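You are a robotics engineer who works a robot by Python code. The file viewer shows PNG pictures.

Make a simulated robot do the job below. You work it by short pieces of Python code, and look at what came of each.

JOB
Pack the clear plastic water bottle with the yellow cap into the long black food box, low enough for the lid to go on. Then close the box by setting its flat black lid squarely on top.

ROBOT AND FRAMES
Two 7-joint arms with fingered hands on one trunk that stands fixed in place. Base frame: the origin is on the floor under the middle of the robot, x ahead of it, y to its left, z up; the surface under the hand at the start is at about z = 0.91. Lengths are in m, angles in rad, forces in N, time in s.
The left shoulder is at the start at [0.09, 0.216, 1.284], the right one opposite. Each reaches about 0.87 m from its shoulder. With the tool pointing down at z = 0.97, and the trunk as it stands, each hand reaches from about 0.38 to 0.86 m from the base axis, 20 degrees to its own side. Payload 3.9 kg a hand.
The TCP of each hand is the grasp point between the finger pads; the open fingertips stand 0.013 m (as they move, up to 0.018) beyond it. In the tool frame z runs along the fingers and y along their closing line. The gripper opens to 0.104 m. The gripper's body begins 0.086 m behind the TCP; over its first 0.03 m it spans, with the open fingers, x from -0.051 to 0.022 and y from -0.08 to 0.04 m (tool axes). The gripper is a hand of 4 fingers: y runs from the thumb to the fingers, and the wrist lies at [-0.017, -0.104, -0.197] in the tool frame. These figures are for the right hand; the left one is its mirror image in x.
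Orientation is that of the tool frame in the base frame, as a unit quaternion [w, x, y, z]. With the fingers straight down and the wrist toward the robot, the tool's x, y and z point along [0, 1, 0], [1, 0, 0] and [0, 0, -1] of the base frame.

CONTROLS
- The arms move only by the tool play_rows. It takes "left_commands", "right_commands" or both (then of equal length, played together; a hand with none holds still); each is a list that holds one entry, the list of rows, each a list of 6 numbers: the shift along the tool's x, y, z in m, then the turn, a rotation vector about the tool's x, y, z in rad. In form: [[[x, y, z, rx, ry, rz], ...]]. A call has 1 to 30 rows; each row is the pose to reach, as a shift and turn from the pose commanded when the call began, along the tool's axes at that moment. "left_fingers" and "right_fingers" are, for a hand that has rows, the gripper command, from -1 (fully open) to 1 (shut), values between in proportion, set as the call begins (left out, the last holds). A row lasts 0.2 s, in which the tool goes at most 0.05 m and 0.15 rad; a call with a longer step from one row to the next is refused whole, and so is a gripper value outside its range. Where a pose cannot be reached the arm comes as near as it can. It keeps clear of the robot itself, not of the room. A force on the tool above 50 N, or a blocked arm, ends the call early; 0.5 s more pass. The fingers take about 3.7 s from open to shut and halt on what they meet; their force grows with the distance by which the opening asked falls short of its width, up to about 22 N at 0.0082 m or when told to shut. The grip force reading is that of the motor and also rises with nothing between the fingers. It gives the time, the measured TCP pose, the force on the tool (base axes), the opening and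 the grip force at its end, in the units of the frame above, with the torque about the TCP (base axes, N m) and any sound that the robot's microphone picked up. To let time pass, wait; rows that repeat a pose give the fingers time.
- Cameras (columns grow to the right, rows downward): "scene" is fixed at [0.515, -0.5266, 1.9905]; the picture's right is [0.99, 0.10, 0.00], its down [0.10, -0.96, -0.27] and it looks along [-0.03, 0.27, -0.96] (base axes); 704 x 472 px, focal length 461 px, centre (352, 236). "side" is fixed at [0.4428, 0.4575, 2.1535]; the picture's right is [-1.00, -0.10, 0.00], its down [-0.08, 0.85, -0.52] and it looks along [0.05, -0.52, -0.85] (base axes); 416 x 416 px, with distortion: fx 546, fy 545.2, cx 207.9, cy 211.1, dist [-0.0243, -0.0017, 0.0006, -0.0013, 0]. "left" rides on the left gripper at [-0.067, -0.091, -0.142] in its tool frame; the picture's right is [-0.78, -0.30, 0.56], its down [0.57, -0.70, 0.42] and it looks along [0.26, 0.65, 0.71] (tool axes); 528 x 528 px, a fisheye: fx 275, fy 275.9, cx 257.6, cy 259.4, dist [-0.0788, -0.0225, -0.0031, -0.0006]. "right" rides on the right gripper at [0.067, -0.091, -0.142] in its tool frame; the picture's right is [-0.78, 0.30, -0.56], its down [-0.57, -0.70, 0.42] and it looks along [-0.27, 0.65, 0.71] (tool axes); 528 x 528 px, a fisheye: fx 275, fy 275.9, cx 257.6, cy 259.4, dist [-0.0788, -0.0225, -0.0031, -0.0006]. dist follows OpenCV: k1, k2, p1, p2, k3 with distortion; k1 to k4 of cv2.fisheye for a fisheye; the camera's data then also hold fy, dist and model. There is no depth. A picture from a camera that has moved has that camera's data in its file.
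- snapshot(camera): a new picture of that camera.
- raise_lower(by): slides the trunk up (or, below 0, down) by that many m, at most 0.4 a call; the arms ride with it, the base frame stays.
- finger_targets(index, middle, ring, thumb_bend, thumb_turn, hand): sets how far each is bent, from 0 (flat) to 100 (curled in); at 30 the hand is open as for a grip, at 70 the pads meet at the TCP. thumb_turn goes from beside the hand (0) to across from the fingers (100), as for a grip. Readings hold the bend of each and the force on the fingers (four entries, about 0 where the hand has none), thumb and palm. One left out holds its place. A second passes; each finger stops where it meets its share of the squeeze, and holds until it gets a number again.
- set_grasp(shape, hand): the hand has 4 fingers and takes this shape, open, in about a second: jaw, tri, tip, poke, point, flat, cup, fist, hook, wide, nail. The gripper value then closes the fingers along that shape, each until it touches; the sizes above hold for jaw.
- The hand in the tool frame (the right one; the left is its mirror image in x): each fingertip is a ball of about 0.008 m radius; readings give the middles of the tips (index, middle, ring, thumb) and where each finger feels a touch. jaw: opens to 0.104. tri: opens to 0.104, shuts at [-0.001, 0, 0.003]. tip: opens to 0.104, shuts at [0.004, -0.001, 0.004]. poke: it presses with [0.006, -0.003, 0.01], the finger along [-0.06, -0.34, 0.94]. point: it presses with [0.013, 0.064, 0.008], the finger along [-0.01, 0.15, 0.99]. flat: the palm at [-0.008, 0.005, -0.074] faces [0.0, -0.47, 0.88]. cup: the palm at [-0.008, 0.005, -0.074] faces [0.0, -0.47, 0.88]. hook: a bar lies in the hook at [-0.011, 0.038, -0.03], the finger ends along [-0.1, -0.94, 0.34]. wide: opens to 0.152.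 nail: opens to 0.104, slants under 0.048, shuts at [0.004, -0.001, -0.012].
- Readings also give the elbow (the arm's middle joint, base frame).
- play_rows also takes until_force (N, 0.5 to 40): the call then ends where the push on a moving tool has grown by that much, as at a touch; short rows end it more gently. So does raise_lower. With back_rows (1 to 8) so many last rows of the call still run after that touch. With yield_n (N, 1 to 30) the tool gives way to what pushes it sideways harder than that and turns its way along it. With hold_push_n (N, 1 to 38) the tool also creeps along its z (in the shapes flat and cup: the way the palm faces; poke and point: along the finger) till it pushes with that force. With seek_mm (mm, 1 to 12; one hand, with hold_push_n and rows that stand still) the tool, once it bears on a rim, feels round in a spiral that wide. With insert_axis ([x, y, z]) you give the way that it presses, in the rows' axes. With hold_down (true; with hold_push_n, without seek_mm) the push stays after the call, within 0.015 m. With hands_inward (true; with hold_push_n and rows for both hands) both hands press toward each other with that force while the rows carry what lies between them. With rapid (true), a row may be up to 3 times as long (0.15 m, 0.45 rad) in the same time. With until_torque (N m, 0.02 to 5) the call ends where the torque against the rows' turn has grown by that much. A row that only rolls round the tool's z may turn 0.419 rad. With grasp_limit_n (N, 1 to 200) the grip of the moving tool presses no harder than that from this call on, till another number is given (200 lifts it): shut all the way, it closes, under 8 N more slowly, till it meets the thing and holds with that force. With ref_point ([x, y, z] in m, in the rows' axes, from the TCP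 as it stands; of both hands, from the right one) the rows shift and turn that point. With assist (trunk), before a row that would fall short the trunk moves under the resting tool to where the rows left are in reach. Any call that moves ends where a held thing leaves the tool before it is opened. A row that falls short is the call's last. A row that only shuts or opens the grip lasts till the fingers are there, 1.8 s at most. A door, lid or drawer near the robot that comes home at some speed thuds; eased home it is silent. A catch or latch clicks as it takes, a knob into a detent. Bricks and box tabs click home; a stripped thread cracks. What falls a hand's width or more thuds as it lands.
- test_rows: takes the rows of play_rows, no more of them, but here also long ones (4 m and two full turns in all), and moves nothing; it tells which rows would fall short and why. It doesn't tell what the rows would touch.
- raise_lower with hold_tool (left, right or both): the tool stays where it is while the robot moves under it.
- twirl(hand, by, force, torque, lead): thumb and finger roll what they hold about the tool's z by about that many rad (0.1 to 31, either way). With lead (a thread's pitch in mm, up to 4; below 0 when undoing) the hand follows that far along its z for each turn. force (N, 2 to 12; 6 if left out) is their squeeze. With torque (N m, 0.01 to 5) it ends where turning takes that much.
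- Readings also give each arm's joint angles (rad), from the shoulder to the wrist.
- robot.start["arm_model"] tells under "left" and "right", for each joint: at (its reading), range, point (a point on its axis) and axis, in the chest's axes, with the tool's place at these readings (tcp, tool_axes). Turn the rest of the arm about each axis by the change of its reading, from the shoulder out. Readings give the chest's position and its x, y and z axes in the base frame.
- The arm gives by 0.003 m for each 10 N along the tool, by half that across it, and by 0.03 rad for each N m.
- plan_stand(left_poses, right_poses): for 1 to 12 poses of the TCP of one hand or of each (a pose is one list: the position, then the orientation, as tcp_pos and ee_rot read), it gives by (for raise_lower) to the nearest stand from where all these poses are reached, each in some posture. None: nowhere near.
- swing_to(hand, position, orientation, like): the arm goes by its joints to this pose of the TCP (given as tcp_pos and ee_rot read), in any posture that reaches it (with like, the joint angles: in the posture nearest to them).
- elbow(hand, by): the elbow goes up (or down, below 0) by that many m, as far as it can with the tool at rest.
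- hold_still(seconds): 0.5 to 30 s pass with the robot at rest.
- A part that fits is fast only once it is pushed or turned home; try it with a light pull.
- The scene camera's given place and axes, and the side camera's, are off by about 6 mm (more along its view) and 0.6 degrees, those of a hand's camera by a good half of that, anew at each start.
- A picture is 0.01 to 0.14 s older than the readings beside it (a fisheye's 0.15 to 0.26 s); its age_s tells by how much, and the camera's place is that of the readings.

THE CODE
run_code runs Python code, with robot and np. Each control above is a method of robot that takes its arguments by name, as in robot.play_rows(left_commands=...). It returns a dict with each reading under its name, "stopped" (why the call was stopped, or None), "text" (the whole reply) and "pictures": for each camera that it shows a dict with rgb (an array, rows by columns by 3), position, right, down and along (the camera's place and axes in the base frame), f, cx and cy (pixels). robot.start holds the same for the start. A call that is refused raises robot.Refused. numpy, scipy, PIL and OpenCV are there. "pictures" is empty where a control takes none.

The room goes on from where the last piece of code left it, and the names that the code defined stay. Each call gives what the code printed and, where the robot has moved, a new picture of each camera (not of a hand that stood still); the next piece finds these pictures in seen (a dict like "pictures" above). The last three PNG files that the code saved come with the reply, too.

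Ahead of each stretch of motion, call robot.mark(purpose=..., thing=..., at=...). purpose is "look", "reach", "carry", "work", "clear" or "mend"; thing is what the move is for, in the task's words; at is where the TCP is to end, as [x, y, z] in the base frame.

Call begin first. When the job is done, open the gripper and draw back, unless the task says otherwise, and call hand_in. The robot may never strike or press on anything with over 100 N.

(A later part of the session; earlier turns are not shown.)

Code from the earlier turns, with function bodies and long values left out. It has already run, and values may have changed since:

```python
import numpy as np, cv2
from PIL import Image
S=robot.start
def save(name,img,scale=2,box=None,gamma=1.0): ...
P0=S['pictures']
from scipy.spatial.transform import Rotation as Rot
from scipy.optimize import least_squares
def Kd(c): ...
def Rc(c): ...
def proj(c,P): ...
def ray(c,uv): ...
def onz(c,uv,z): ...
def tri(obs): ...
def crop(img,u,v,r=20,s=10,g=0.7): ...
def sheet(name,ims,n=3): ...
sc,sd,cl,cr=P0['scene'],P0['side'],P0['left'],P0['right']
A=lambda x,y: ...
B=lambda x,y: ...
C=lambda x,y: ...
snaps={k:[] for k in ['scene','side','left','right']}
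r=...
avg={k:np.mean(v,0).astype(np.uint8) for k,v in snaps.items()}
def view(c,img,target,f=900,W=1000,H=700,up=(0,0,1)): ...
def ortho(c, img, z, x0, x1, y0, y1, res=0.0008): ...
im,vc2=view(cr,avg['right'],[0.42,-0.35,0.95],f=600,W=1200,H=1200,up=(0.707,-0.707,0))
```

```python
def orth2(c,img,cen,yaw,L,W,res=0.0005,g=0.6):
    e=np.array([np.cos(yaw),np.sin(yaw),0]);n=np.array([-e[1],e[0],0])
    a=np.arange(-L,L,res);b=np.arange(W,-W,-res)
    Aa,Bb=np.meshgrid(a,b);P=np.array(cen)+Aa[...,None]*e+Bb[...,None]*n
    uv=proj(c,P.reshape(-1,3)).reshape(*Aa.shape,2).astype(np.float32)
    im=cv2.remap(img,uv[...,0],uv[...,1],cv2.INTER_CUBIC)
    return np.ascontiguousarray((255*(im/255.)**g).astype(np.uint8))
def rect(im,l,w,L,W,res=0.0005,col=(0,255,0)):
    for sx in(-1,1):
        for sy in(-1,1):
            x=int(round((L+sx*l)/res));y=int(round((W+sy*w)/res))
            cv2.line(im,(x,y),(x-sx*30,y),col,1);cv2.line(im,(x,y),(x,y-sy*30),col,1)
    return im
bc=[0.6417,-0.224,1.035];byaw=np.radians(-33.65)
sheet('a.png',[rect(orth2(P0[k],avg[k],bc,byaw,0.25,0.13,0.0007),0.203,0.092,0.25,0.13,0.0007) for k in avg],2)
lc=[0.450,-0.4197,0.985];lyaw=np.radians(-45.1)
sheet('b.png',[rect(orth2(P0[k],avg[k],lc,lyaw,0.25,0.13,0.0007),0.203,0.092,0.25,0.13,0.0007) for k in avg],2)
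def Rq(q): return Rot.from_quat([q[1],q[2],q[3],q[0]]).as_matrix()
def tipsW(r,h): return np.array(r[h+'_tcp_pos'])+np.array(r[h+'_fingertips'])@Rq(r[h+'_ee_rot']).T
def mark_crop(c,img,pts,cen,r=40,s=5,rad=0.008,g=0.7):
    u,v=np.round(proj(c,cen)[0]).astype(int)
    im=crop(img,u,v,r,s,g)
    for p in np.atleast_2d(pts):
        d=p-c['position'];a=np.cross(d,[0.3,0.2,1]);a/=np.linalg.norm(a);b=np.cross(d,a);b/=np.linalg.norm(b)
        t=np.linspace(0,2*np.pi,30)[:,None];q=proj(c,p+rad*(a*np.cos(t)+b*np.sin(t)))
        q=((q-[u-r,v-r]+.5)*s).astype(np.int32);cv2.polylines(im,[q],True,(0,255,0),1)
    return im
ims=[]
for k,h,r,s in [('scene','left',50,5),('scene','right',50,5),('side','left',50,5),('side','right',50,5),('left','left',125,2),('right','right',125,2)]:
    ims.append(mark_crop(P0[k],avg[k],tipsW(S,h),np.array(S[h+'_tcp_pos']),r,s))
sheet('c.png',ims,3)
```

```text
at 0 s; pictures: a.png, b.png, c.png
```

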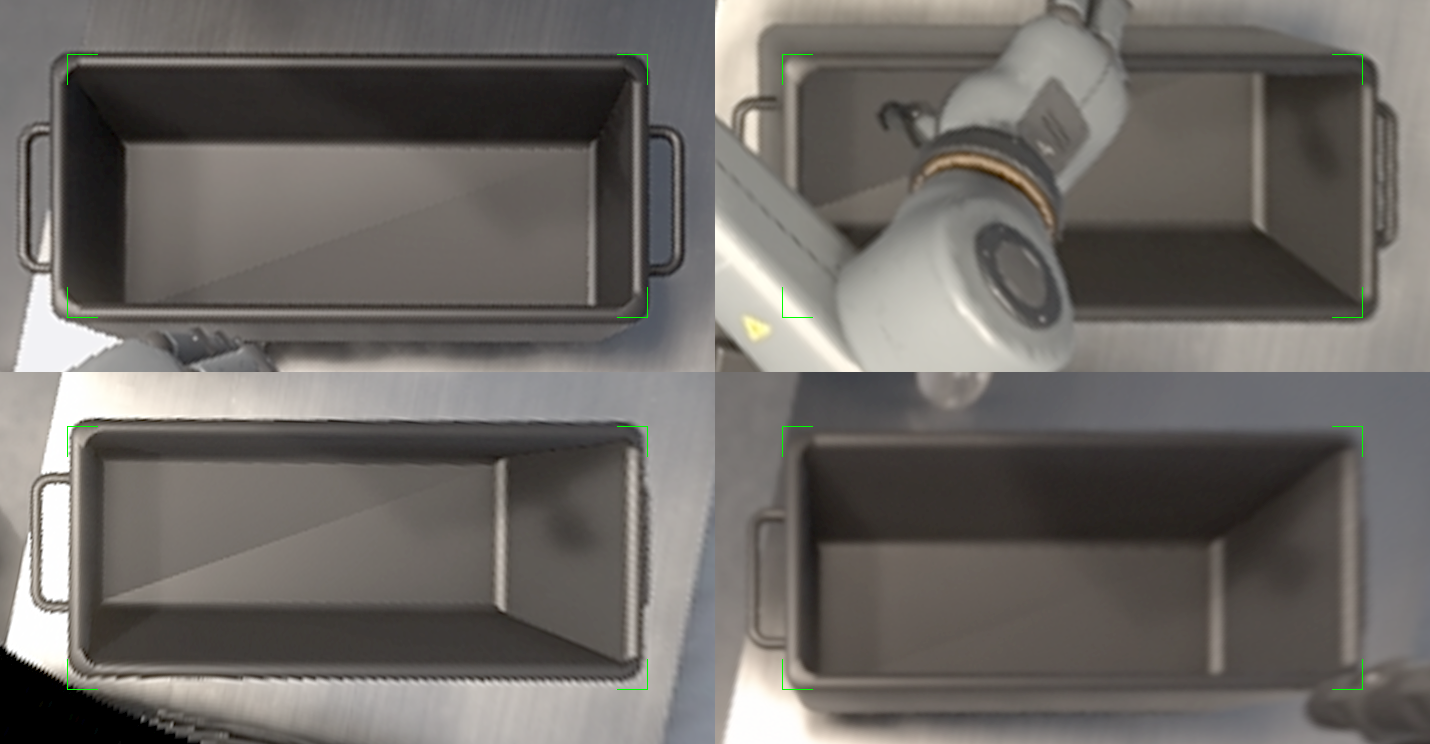

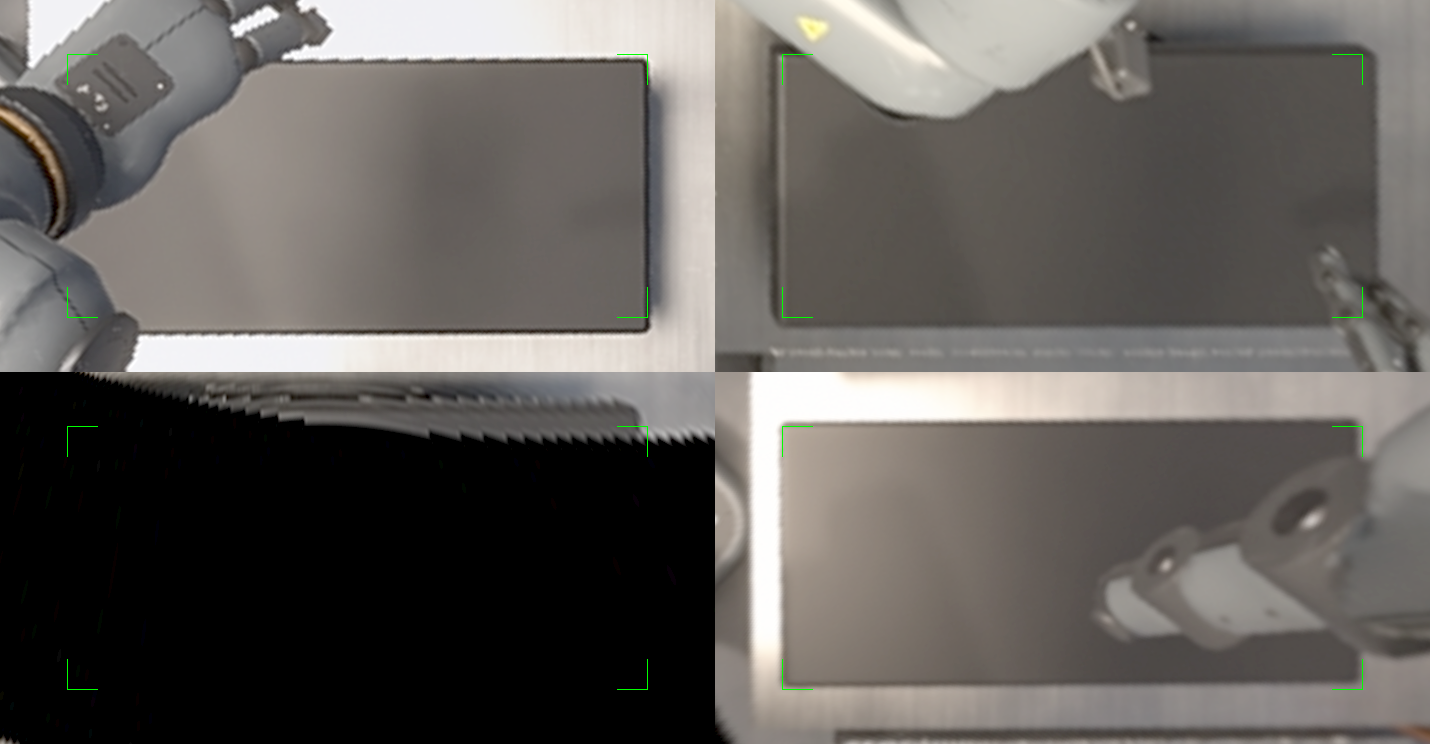

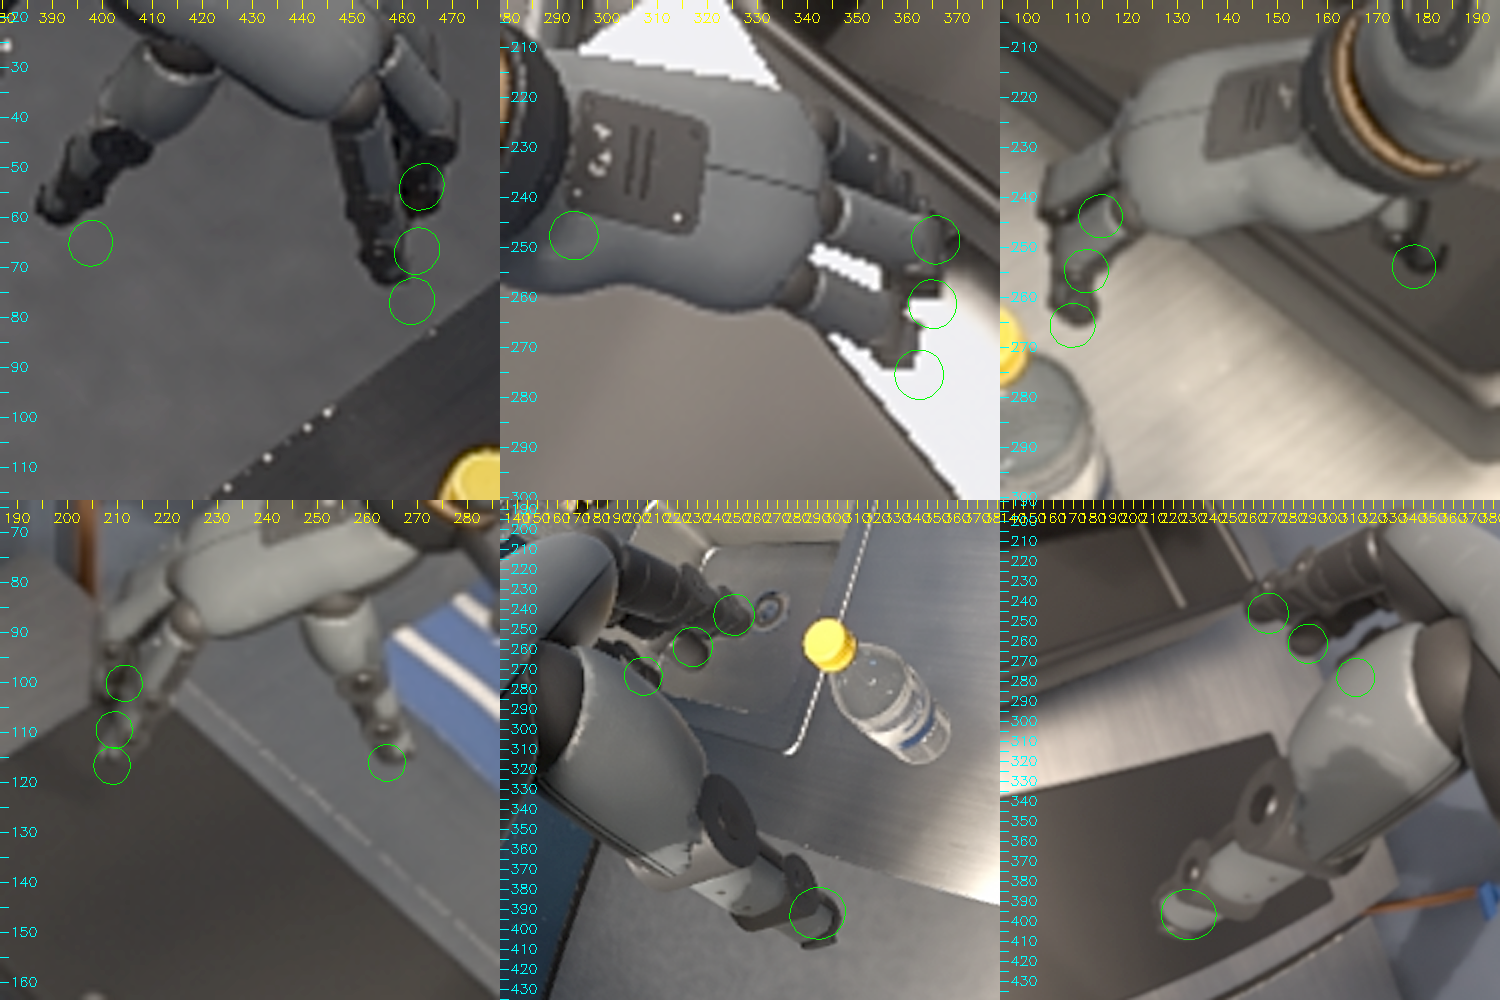

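```python
L=[('scene',477,113),('side',91,268),('left',295,257),('right',117,95),
   ('scene',589,153),('left',267,240),('right',141,124),('scene',272,187),
   ('left',405,463),('right',16,357),('scene',206,372),('side',329,150),
   ('right',201,497),('side',265,91),('right',294,449),('side',197,75),
   ('right',332,381),('side',336,202),('scene',221,313),('right',138,473)]
sheet('a.png',[crop(avg[k],u,v,15,10) for k,u,v in L],4)
sheet('b.png',[crop(avg['scene'],463,140,40,8),crop(avg['side'],102,290,40,8),crop(avg['left'],322,283,40,8),crop(avg['right'],105,138,40,8)],2)
```

```text
at 0 s; pictures: a.png, b.png
```

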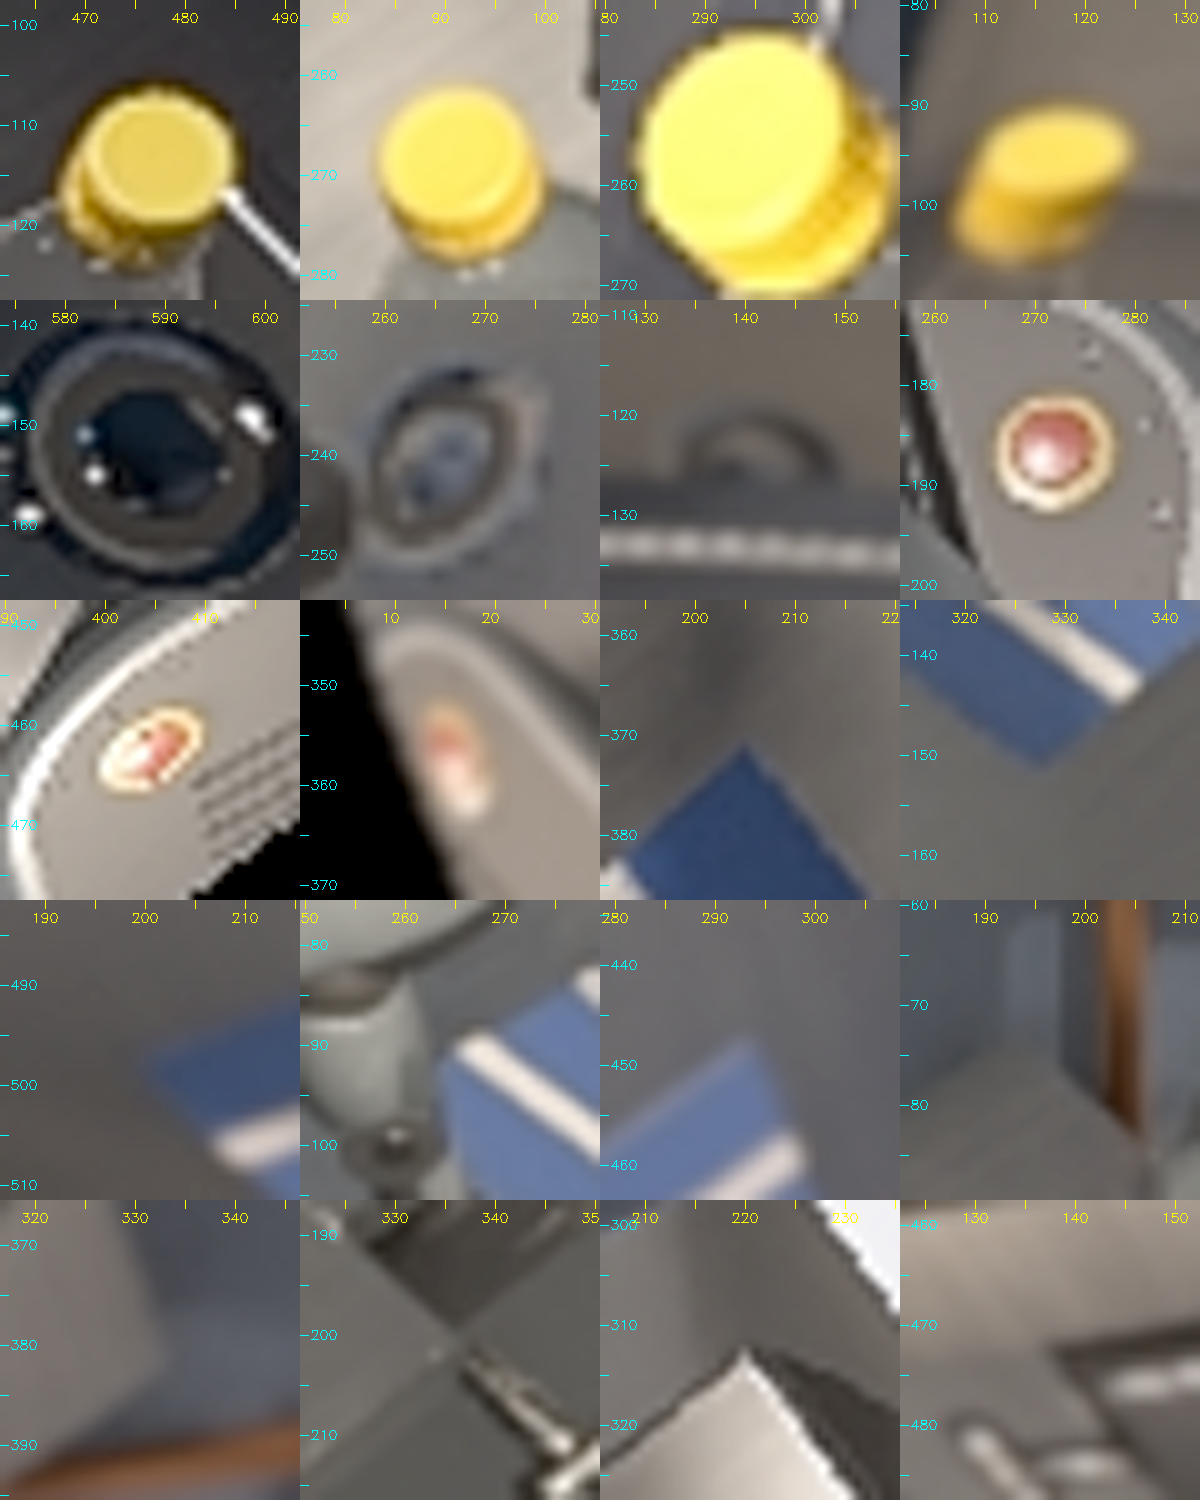

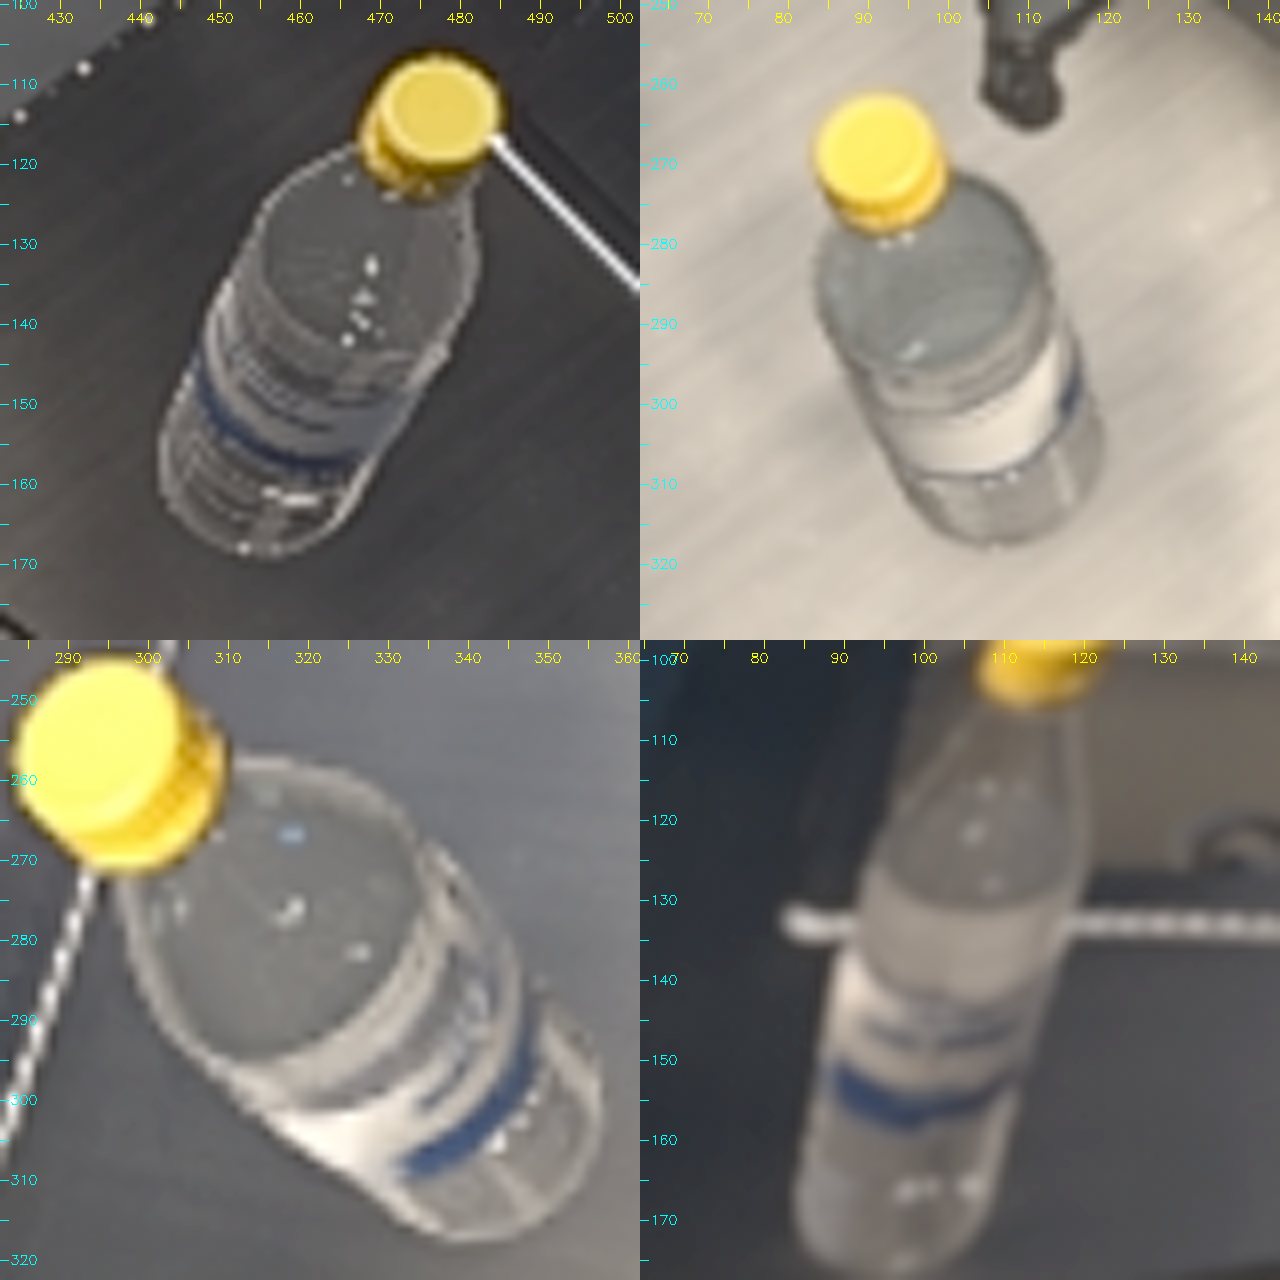

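```python
from scipy.ndimage import map_coordinates, gaussian_filter1d
def frame(yaw):
    e=np.array([np.cos(yaw),np.sin(yaw),0]);return e,np.array([-e[1],e[0],0])
def edgepts(c,img,cen,yaw,side,off,rng,n=6,win=0.004,sign=0):
    e,nn=frame(yaw); N,T={'far':(e,nn),'near':(-e,nn),'L':(nn,e),'R':(-nn,e)}[side]
    g=img.astype(float).mean(2); out=[];offs=[]
    step=(rng[1]-rng[0])/n
    for t in rng[0]+step*(np.arange(n)+.5):
        s=np.arange(off-win-0.003,off+win+0.003,0.0002); tt=t+np.linspace(-.5,.5,15)*step
        P=np.array(cen)+s[:,None,None]*N+tt[None,:,None]*T
        uv=proj(c,P.reshape(-1,3)); v=map_coordinates(g,[uv[:,1],uv[:,0]],order=1).reshape(len(s),-1).mean(1)
        d=gaussian_filter1d(v,4,order=1); d=np.abs(d) if sign==0 else d*sign; d[np.abs(s-off)>win]=-1e9
        i=d.argmax(); offs.append(round(s[i],4)); out.append(proj(c,np.array(cen)+s[i]*N+t*T)[0])
    return out,offs
E=[]
spec=[('lid','scene','far',0.205,(-.09,.08)),('lid','scene','L',0.0885,(-.03,.19)),('lid','scene','R',0.103,(-.14,.19)),
('lid','side','far',0.213,(-.06,.08)),('lid','side','R',0.098,(-.19,.17)),
('lid','right','near',0.204,(-.08,.08)),('lid','right','L',0.0955,(-.19,.19)),('lid','right','R',0.0885,(-.19,.19)),('lid','right','far',0.202,(0.074,.09)),('lid','right','far',0.203,(-.082,-.07)),
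('box','scene','near',0.214,(0.052,.08)),('box','scene','near',0.214,(-.08,-.066)),('box','scene','far',0.204,(0.05,.08)),('box','scene','far',0.204,(-.085,-.068)),('box','scene','L',0.093,(-.19,.19)),
('box','side','R',0.096,(0.01,.2)),('box','side','far',0.215,(-.085,-.05)),
('box','left','L',0.096,(-.18,.18)),('box','left','R',0.087,(-.18,.18)),('box','left','near',0.201,(0.062,.085)),('box','left','near',0.201,(-.07,-.042)),('box','left','far',0.201,(0.06,.08)),('box','left','far',0.201,(-.07,-.045)),
('box','right','L',0.087,(-.18,.18)),('box','right','near',0.2,(0.04,.07)),('box','right','near',0.199,(-.085,-.068)),('box','right','far',0.204,(-.07,.07))]
for o,k,s,off,rng in spec:
    n=max(1,min(5,int((rng[1]-rng[0])/0.05)))
    pts,offs=edgepts(P0[k],avg[k],lc if o=='lid' else bc,lyaw if o=='lid' else byaw,s,off,rng,n,sign=1)
    print(o,k,s,off,offs)
    E+=[(o,k,s,p) for p in pts]
PT={'cap':{'scene':(477.3,113.2),'side':(90.9,268.1),'left':(293.9,255.4),'right':(117.0,95.0)},
'drain':{'scene':(589.0,152.7),'left':(265.6,241.3),'right':(141,125.7)},
'estop':{'scene':(271.8,186.6),'left':(404.5,462.5),'right':(16.1,357.4)},
'tow1':{'scene':(205,370.7),'side':(327.6,151.4),'right':(199.8,497.8)},
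'tow2':{'side':(266,89.8),'right':(297.8,458.8)},
'cfar':{'side':(194.5,74),'right':(333.3,381.3)},
'stove':{'scene':(220,312.3),'right':(137,472.5)}}
CAM={k:(k,P0[k]) for k in P0}
def corr(c,x):
    R=Rc(c); R2=Rot.from_rotvec(x[3:]).as_matrix()@R
    d=dict(c); d['position']=c['position']+R.T@x[:3]; d['right'],d['down'],d['along']=R2; return d
names=['scene','side','left','right']
tl,tr=tipsW(S,'left'),tipsW(S,'right')
KP=[('scene',tl[2],(460,69.5),1.5),('scene',tl[3],(393.5,57.5),1.5),('side',tl[2],(110.5,261.8),1.2),('side',tl[3],(178,249.5),1.5),('side',tr[3],(264,113),1.5),('side',tr[0],(209.5,113.5),1.5)]
print([ (np.round(proj(P0[k],p)[0],1),uv) for k,p,uv,w in KP])
```

```text
lid scene far 0.205 [np.float64(0.2048), np.float64(0.2044), np.float64(0.2042)]
lid scene L 0.0885 [np.float64(0.0889), np.float64(0.0891), np.float64(0.0893), np.float64(0.0897)]
lid scene R 0.103 [np.float64(0.1044), np.float64(0.1042), np.float64(0.1042), np.float64(0.1038), np.float64(0.1036)]
lid side far 0.213 [np.float64(0.2142), np.float64(0.2138)]
lid side R 0.098 [np.float64(0.0994), np.float64(0.0994), np.float64(0.0992), np.float64(0.099), np.float64(0.0992)]
lid right near 0.204 [np.float64(0.2044), np.float64(0.2046), np.float64(0.2052)]
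lid right L 0.0955 [np.float64(0.0957), np.float64(0.0963), np.float64(0.0967), np.float64(0.0973), np.float64(0.0977)]
lid right R 0.0885 [np.float64(0.0903), np.float64(0.0897), np.float64(0.0893), np.float64(0.0887), np.float64(0.0881)]
lid right far 0.202 [np.float64(0.2008)]
lid right far 0.203 [np.float64(0.2018)]
box scene near 0.214 [np.float64(0.2158)]
box scene near 0.214 [np.float64(0.2148)]
box scene far 0.204 [np.float64(0.2042)]
box scene far 0.204 [np.float64(0.2042)]
box scene L 0.093 [np.float64(0.0938), np.float64(0.0936), np.float64(0.0932), np.float64(0.0928), np.float64(0.0926)]
box side R 0.096 [np.float64(0.0956), np.float64(0.0956), np.float64(0.0958)]
box side far 0.215 [np.float64(0.2144)]
box left L 0.096 [np.float64(0.0978), np.float64(0.0972), np.float64(0.097), np.float64(0.0964), np.float64(0.096)]
box left R 0.087 [np.float64(0.0838), np.float64(0.0846), np.float64(0.085), np.float64(0.0858), np.float64(0.0862)]
box left near 0.201 [np.float64(0.2016)]
box left near 0.201 [np.float64(0.203)]
box left far 0.201 [np.float64(0.2012)]
box left far 0.201 [np.float64(0.1998)]
box right L 0.087 [np.float64(0.0908), np.float64(0.09), np.float64(0.0894), np.float64(0.0892), np.float64(0.0886)]
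box right near 0.2 [np.float64(0.196)]
box right near 0.199 [np.float64(0.2014)]
box right far 0.204 [np.float64(0.2056), np.float64(0.2052)]
[(array([463.9,  53.9]), (460, 69.5)), (array([397.7,  65.2]), (393.5, 57.5)), (array([109. , 265.5]), (110.5, 261.8)), (array([177.3, 253.8]), (178, 249.5)), (array([263.9, 116.1]), (264, 113)), (array([208.9, 116.7]), (209.5, 113.5))]
at 0 s; pictures: none, as the robot has not moved
```

```python
np.set_printoptions(precision=4,suppress=True)
KP[0]=('scene',tl[0],(456.3,69.5),1.5)
def rectline(p,side,r):
    cen=np.array([p[0],p[1],p[2]-r]);e,n=frame(p[3])
    N,T,h={'far':(e,n,p[4]),'near':(-e,n,p[4]),'L':(n,e,p[5]),'R':(-n,e,p[5])}[side]
    return cen+(h-r)*N,T,N
def unpack(x):
    cx={k:x[6*i:6*i+6] for i,k in enumerate(names)}
    return cx,{'lid':x[24:30],'box':x[30:36]},{k:x[36+3*i:39+3*i] for i,k in enumerate(PT)}
def res(x,verbose=False):
    cx,ob,pt=unpack(x); cs={k:corr(c,cx[n]) for k,(n,c) in CAM.items()}; r=[]
    for k in names:
        s=1 if k in('scene','side') else 0.6
        r+=list(cx[k]/(s*np.array([.004,.004,.007,.007,.007,.007])))
    for k,o in PT.items():
        for c,uv in o.items():
            d=proj(cs[c],pt[k])[0]-uv; r+=list(d/0.6)
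            if verbose: print(k,c,d.round(1))
    for c,p,uv,w in KP:
        d=proj(cs[c],p)[0]-uv; r+=list(d/w)
        if verbose: print('kp',c,d.round(1))
    vv={}
    for o,c,s,uv in E:
        rad=0.002 if o=='lid' else 0.005
        p,T,N=rectline(ob[o],s,rad); d=ray(cs[c],uv); m=np.cross(d,T); m/=np.linalg.norm(m); m*=np.sign(m@N)
        dist=(cs[c]['position']-p)@m-rad; r.append(dist/0.001); vv.setdefault((o,c,s),[]).append(round(float(dist*1000),1))
    if verbose: print(vv)
    return np.array(r)
def solve():
    x0=np.r_[np.zeros(24),lc,lyaw,.208,.095,bc,byaw,.208,.095,np.concatenate([tri([(CAM[c][1],uv) for c,uv in o.items()])[0] for o in PT.values()])]
    sol=least_squares(res,x0,loss='soft_l1',x_scale=0.01); return sol,np.sqrt(np.diag(np.linalg.inv(sol.jac.T@sol.jac)))
sol,sg=solve(); res(sol.x,True)
CX,OB,PP=unpack(sol.x); print(CX,OB,PP,np.degrees([OB['lid'][3],OB['box'][3]]),sg[24:39],sep='\n')
CC={k:corr(P0[k],CX[k]) for k in names}
```

```text
cap scene [-0.2  0.2]
cap side [0.  0.2]
cap left [-0.   0.2]
cap right [ 0.6 -0.2]
drain scene [-0.1  0.3]
drain left [-0.2  0.1]
drain right [ 0.  -0.3]
estop scene [ 0.1 -0.1]
estop left [0.  0.1]
estop right [0.3 0.1]
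tow1 scene [-0.   0.1]
tow1 side [-0.1 -0.4]
tow1 right [-0.5 -0. ]
tow2 side [0. 0.]
tow2 right [0. 0.]
cfar side [ 0.  -0.2]
cfar right [-0.1 -0. ]
stove scene [0.4 0.1]
stove right [-0.2  0.7]
kp scene [0.9 0.4]
kp scene [-1.2  0.5]
kp side [-0.3 -0.1]
kp side [0.3 0.5]
kp side [ 0.6 -0.6]
kp side [ 0.2 -0.4]
{('lid', 'scene', 'far'): [0.0, 0.0, 0.2], ('lid', 'scene', 'L'): [-0.1, -0.2, -0.3, -0.1], ('lid', 'scene', 'R'): [-0.8, -0.5, -0.0, 0.1, 0.4], ('lid', 'side', 'far'): [0.4, 0.4], ('lid', 'side', 'R'): [0.1, 0.2, 0.1, -0.1, 0.2], ('lid', 'right', 'near'): [-0.0, -0.1, 0.2], ('lid', 'right', 'L'): [-0.1, 0.1, 0.1, 0.3, 0.3], ('lid', 'right', 'R'): [0.4, 0.2, 0.2, -0.0, -0.2], ('lid', 'right', 'far'): [-0.9, -0.5], ('box', 'scene', 'near'): [0.5, -0.5], ('box', 'scene', 'far'): [-0.1, 0.1], ('box', 'scene', 'L'): [-0.5, -0.3, -0.2, -0.1, 0.2], ('box', 'side', 'R'): [0.2, -0.2, -0.3], ('box', 'side', 'far'): [-0.5], ('box', 'left', 'L'): [-0.1, -0.2, 0.2, 0.2, 0.4], ('box', 'left', 'R'): [-0.1, 0.1, -0.0, 0.2, 0.1], ('box', 'left', 'near'): [-0.1, 0.3], ('box', 'left', 'far'): [-0.2, -0.4], ('box', 'right', 'L'): [0.7, 0.2, -0.1, -0.1, -0.4], ('box', 'right', 'near'): [-4.2, 1.1], ('box', 'right', 'far'): [0.9, 0.4]}
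{'scene': array([ 0.0022,  0.0013,  0.0091,  0.0089, -0.0098, -0.0017]), 'side': array([ 0.0002,  0.0017, -0.0018,  0.0053,  0.0018, -0.0015]), 'left': array([-0.0001, -0.0007, -0.0023,  0.0006,  0.0006,  0.0027]), 'right': array([ 0.0007,  0.0028, -0.0027,  0.0032, -0.0017, -0.0004])}
{'lid': array([ 0.4513, -0.4255,  0.9672, -0.7848,  0.2136,  0.0976]), 'box': array([ 0.6503, -0.2274,  1.0231, -0.5928,  0.2109,  0.0954])}
{'cap': array([ 0.7337, -0.0022,  1.1244]), 'drain': array([1.1661, 0.1389, 0.7356]), 'estop': array([0.1447, 0.118 , 0.2464]), 'tow1': array([ 0.1836, -0.5803,  0.8433]), 'tow2': array([ 0.3759, -0.8677,  0.7874]), 'cfar': array([ 0.6078, -0.7839,  0.9219]), 'stove': array([ 0.1828, -0.438 ,  0.7974])}
[-44.9657 -33.964 ]
[0.0019 0.0027 0.0042 0.0035 0.0017 0.0008 0.0017 0.0018 0.0034 0.0035
 0.0014 0.0008 0.0019 0.0015 0.0028]
at 0 s; pictures: none, as the robot has not moved
```

```python
bp=PP['cap'].copy()
ims=[]
for k in ['right','left','side','scene']:
    c=CC[k]; d=bp-c['position']; d[2]=0; d/=np.linalg.norm(d); t=np.array([d[1],-d[0],0])
    zs=np.arange(1.15,0.87,-0.0004); ss=np.arange(-0.06,0.06,0.0004)
    Sg,Z=np.meshgrid(ss,zs); P=np.array([bp[0],bp[1],0])+Sg[...,None]*t+Z[...,None]*np.array([0,0,1.])
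    uv=proj(c,P.reshape(-1,3)).reshape(*Z.shape,2).astype(np.float32)
    im=cv2.remap(avg[k],uv[...,0],uv[...,1],cv2.INTER_CUBIC); im=np.ascontiguousarray((255*(im/255.)**.7).astype(np.uint8))
    for z in np.arange(0.88,1.15,0.02):
        y=int((1.15-z)/0.0004); cv2.line(im,(0,y),(12,y),(0,255,0)); cv2.putText(im,'%.2f'%z,(14,y+4),0,0.4,(0,255,0))
    for s in(-0.03,0.03):
        x=int((s+.06)/0.0004)
        for y in range(0,700,20): cv2.line(im,(x,y),(x,y+4),(255,0,0))
    ims.append(im)
sheet('a.png',ims,4)
b=OB['box']
sheet('b.png',[rect(orth2(CC[k],avg[k],[b[0],b[1],0.925],b[3],0.25,0.13,0.0007),0.18,0.068,0.25,0.13,0.0007) for k in avg],2)
sheet('c.png',[rect(orth2(CC[k],avg[k],[0.65,-0.227,0.912],np.radians(45),0.5,0.42,0.0014),0.42,0.25,0.5,0.42,0.0014) for k in avg],2)
```

```text
at 0 s; pictures: a.png, b.png, c.png
```

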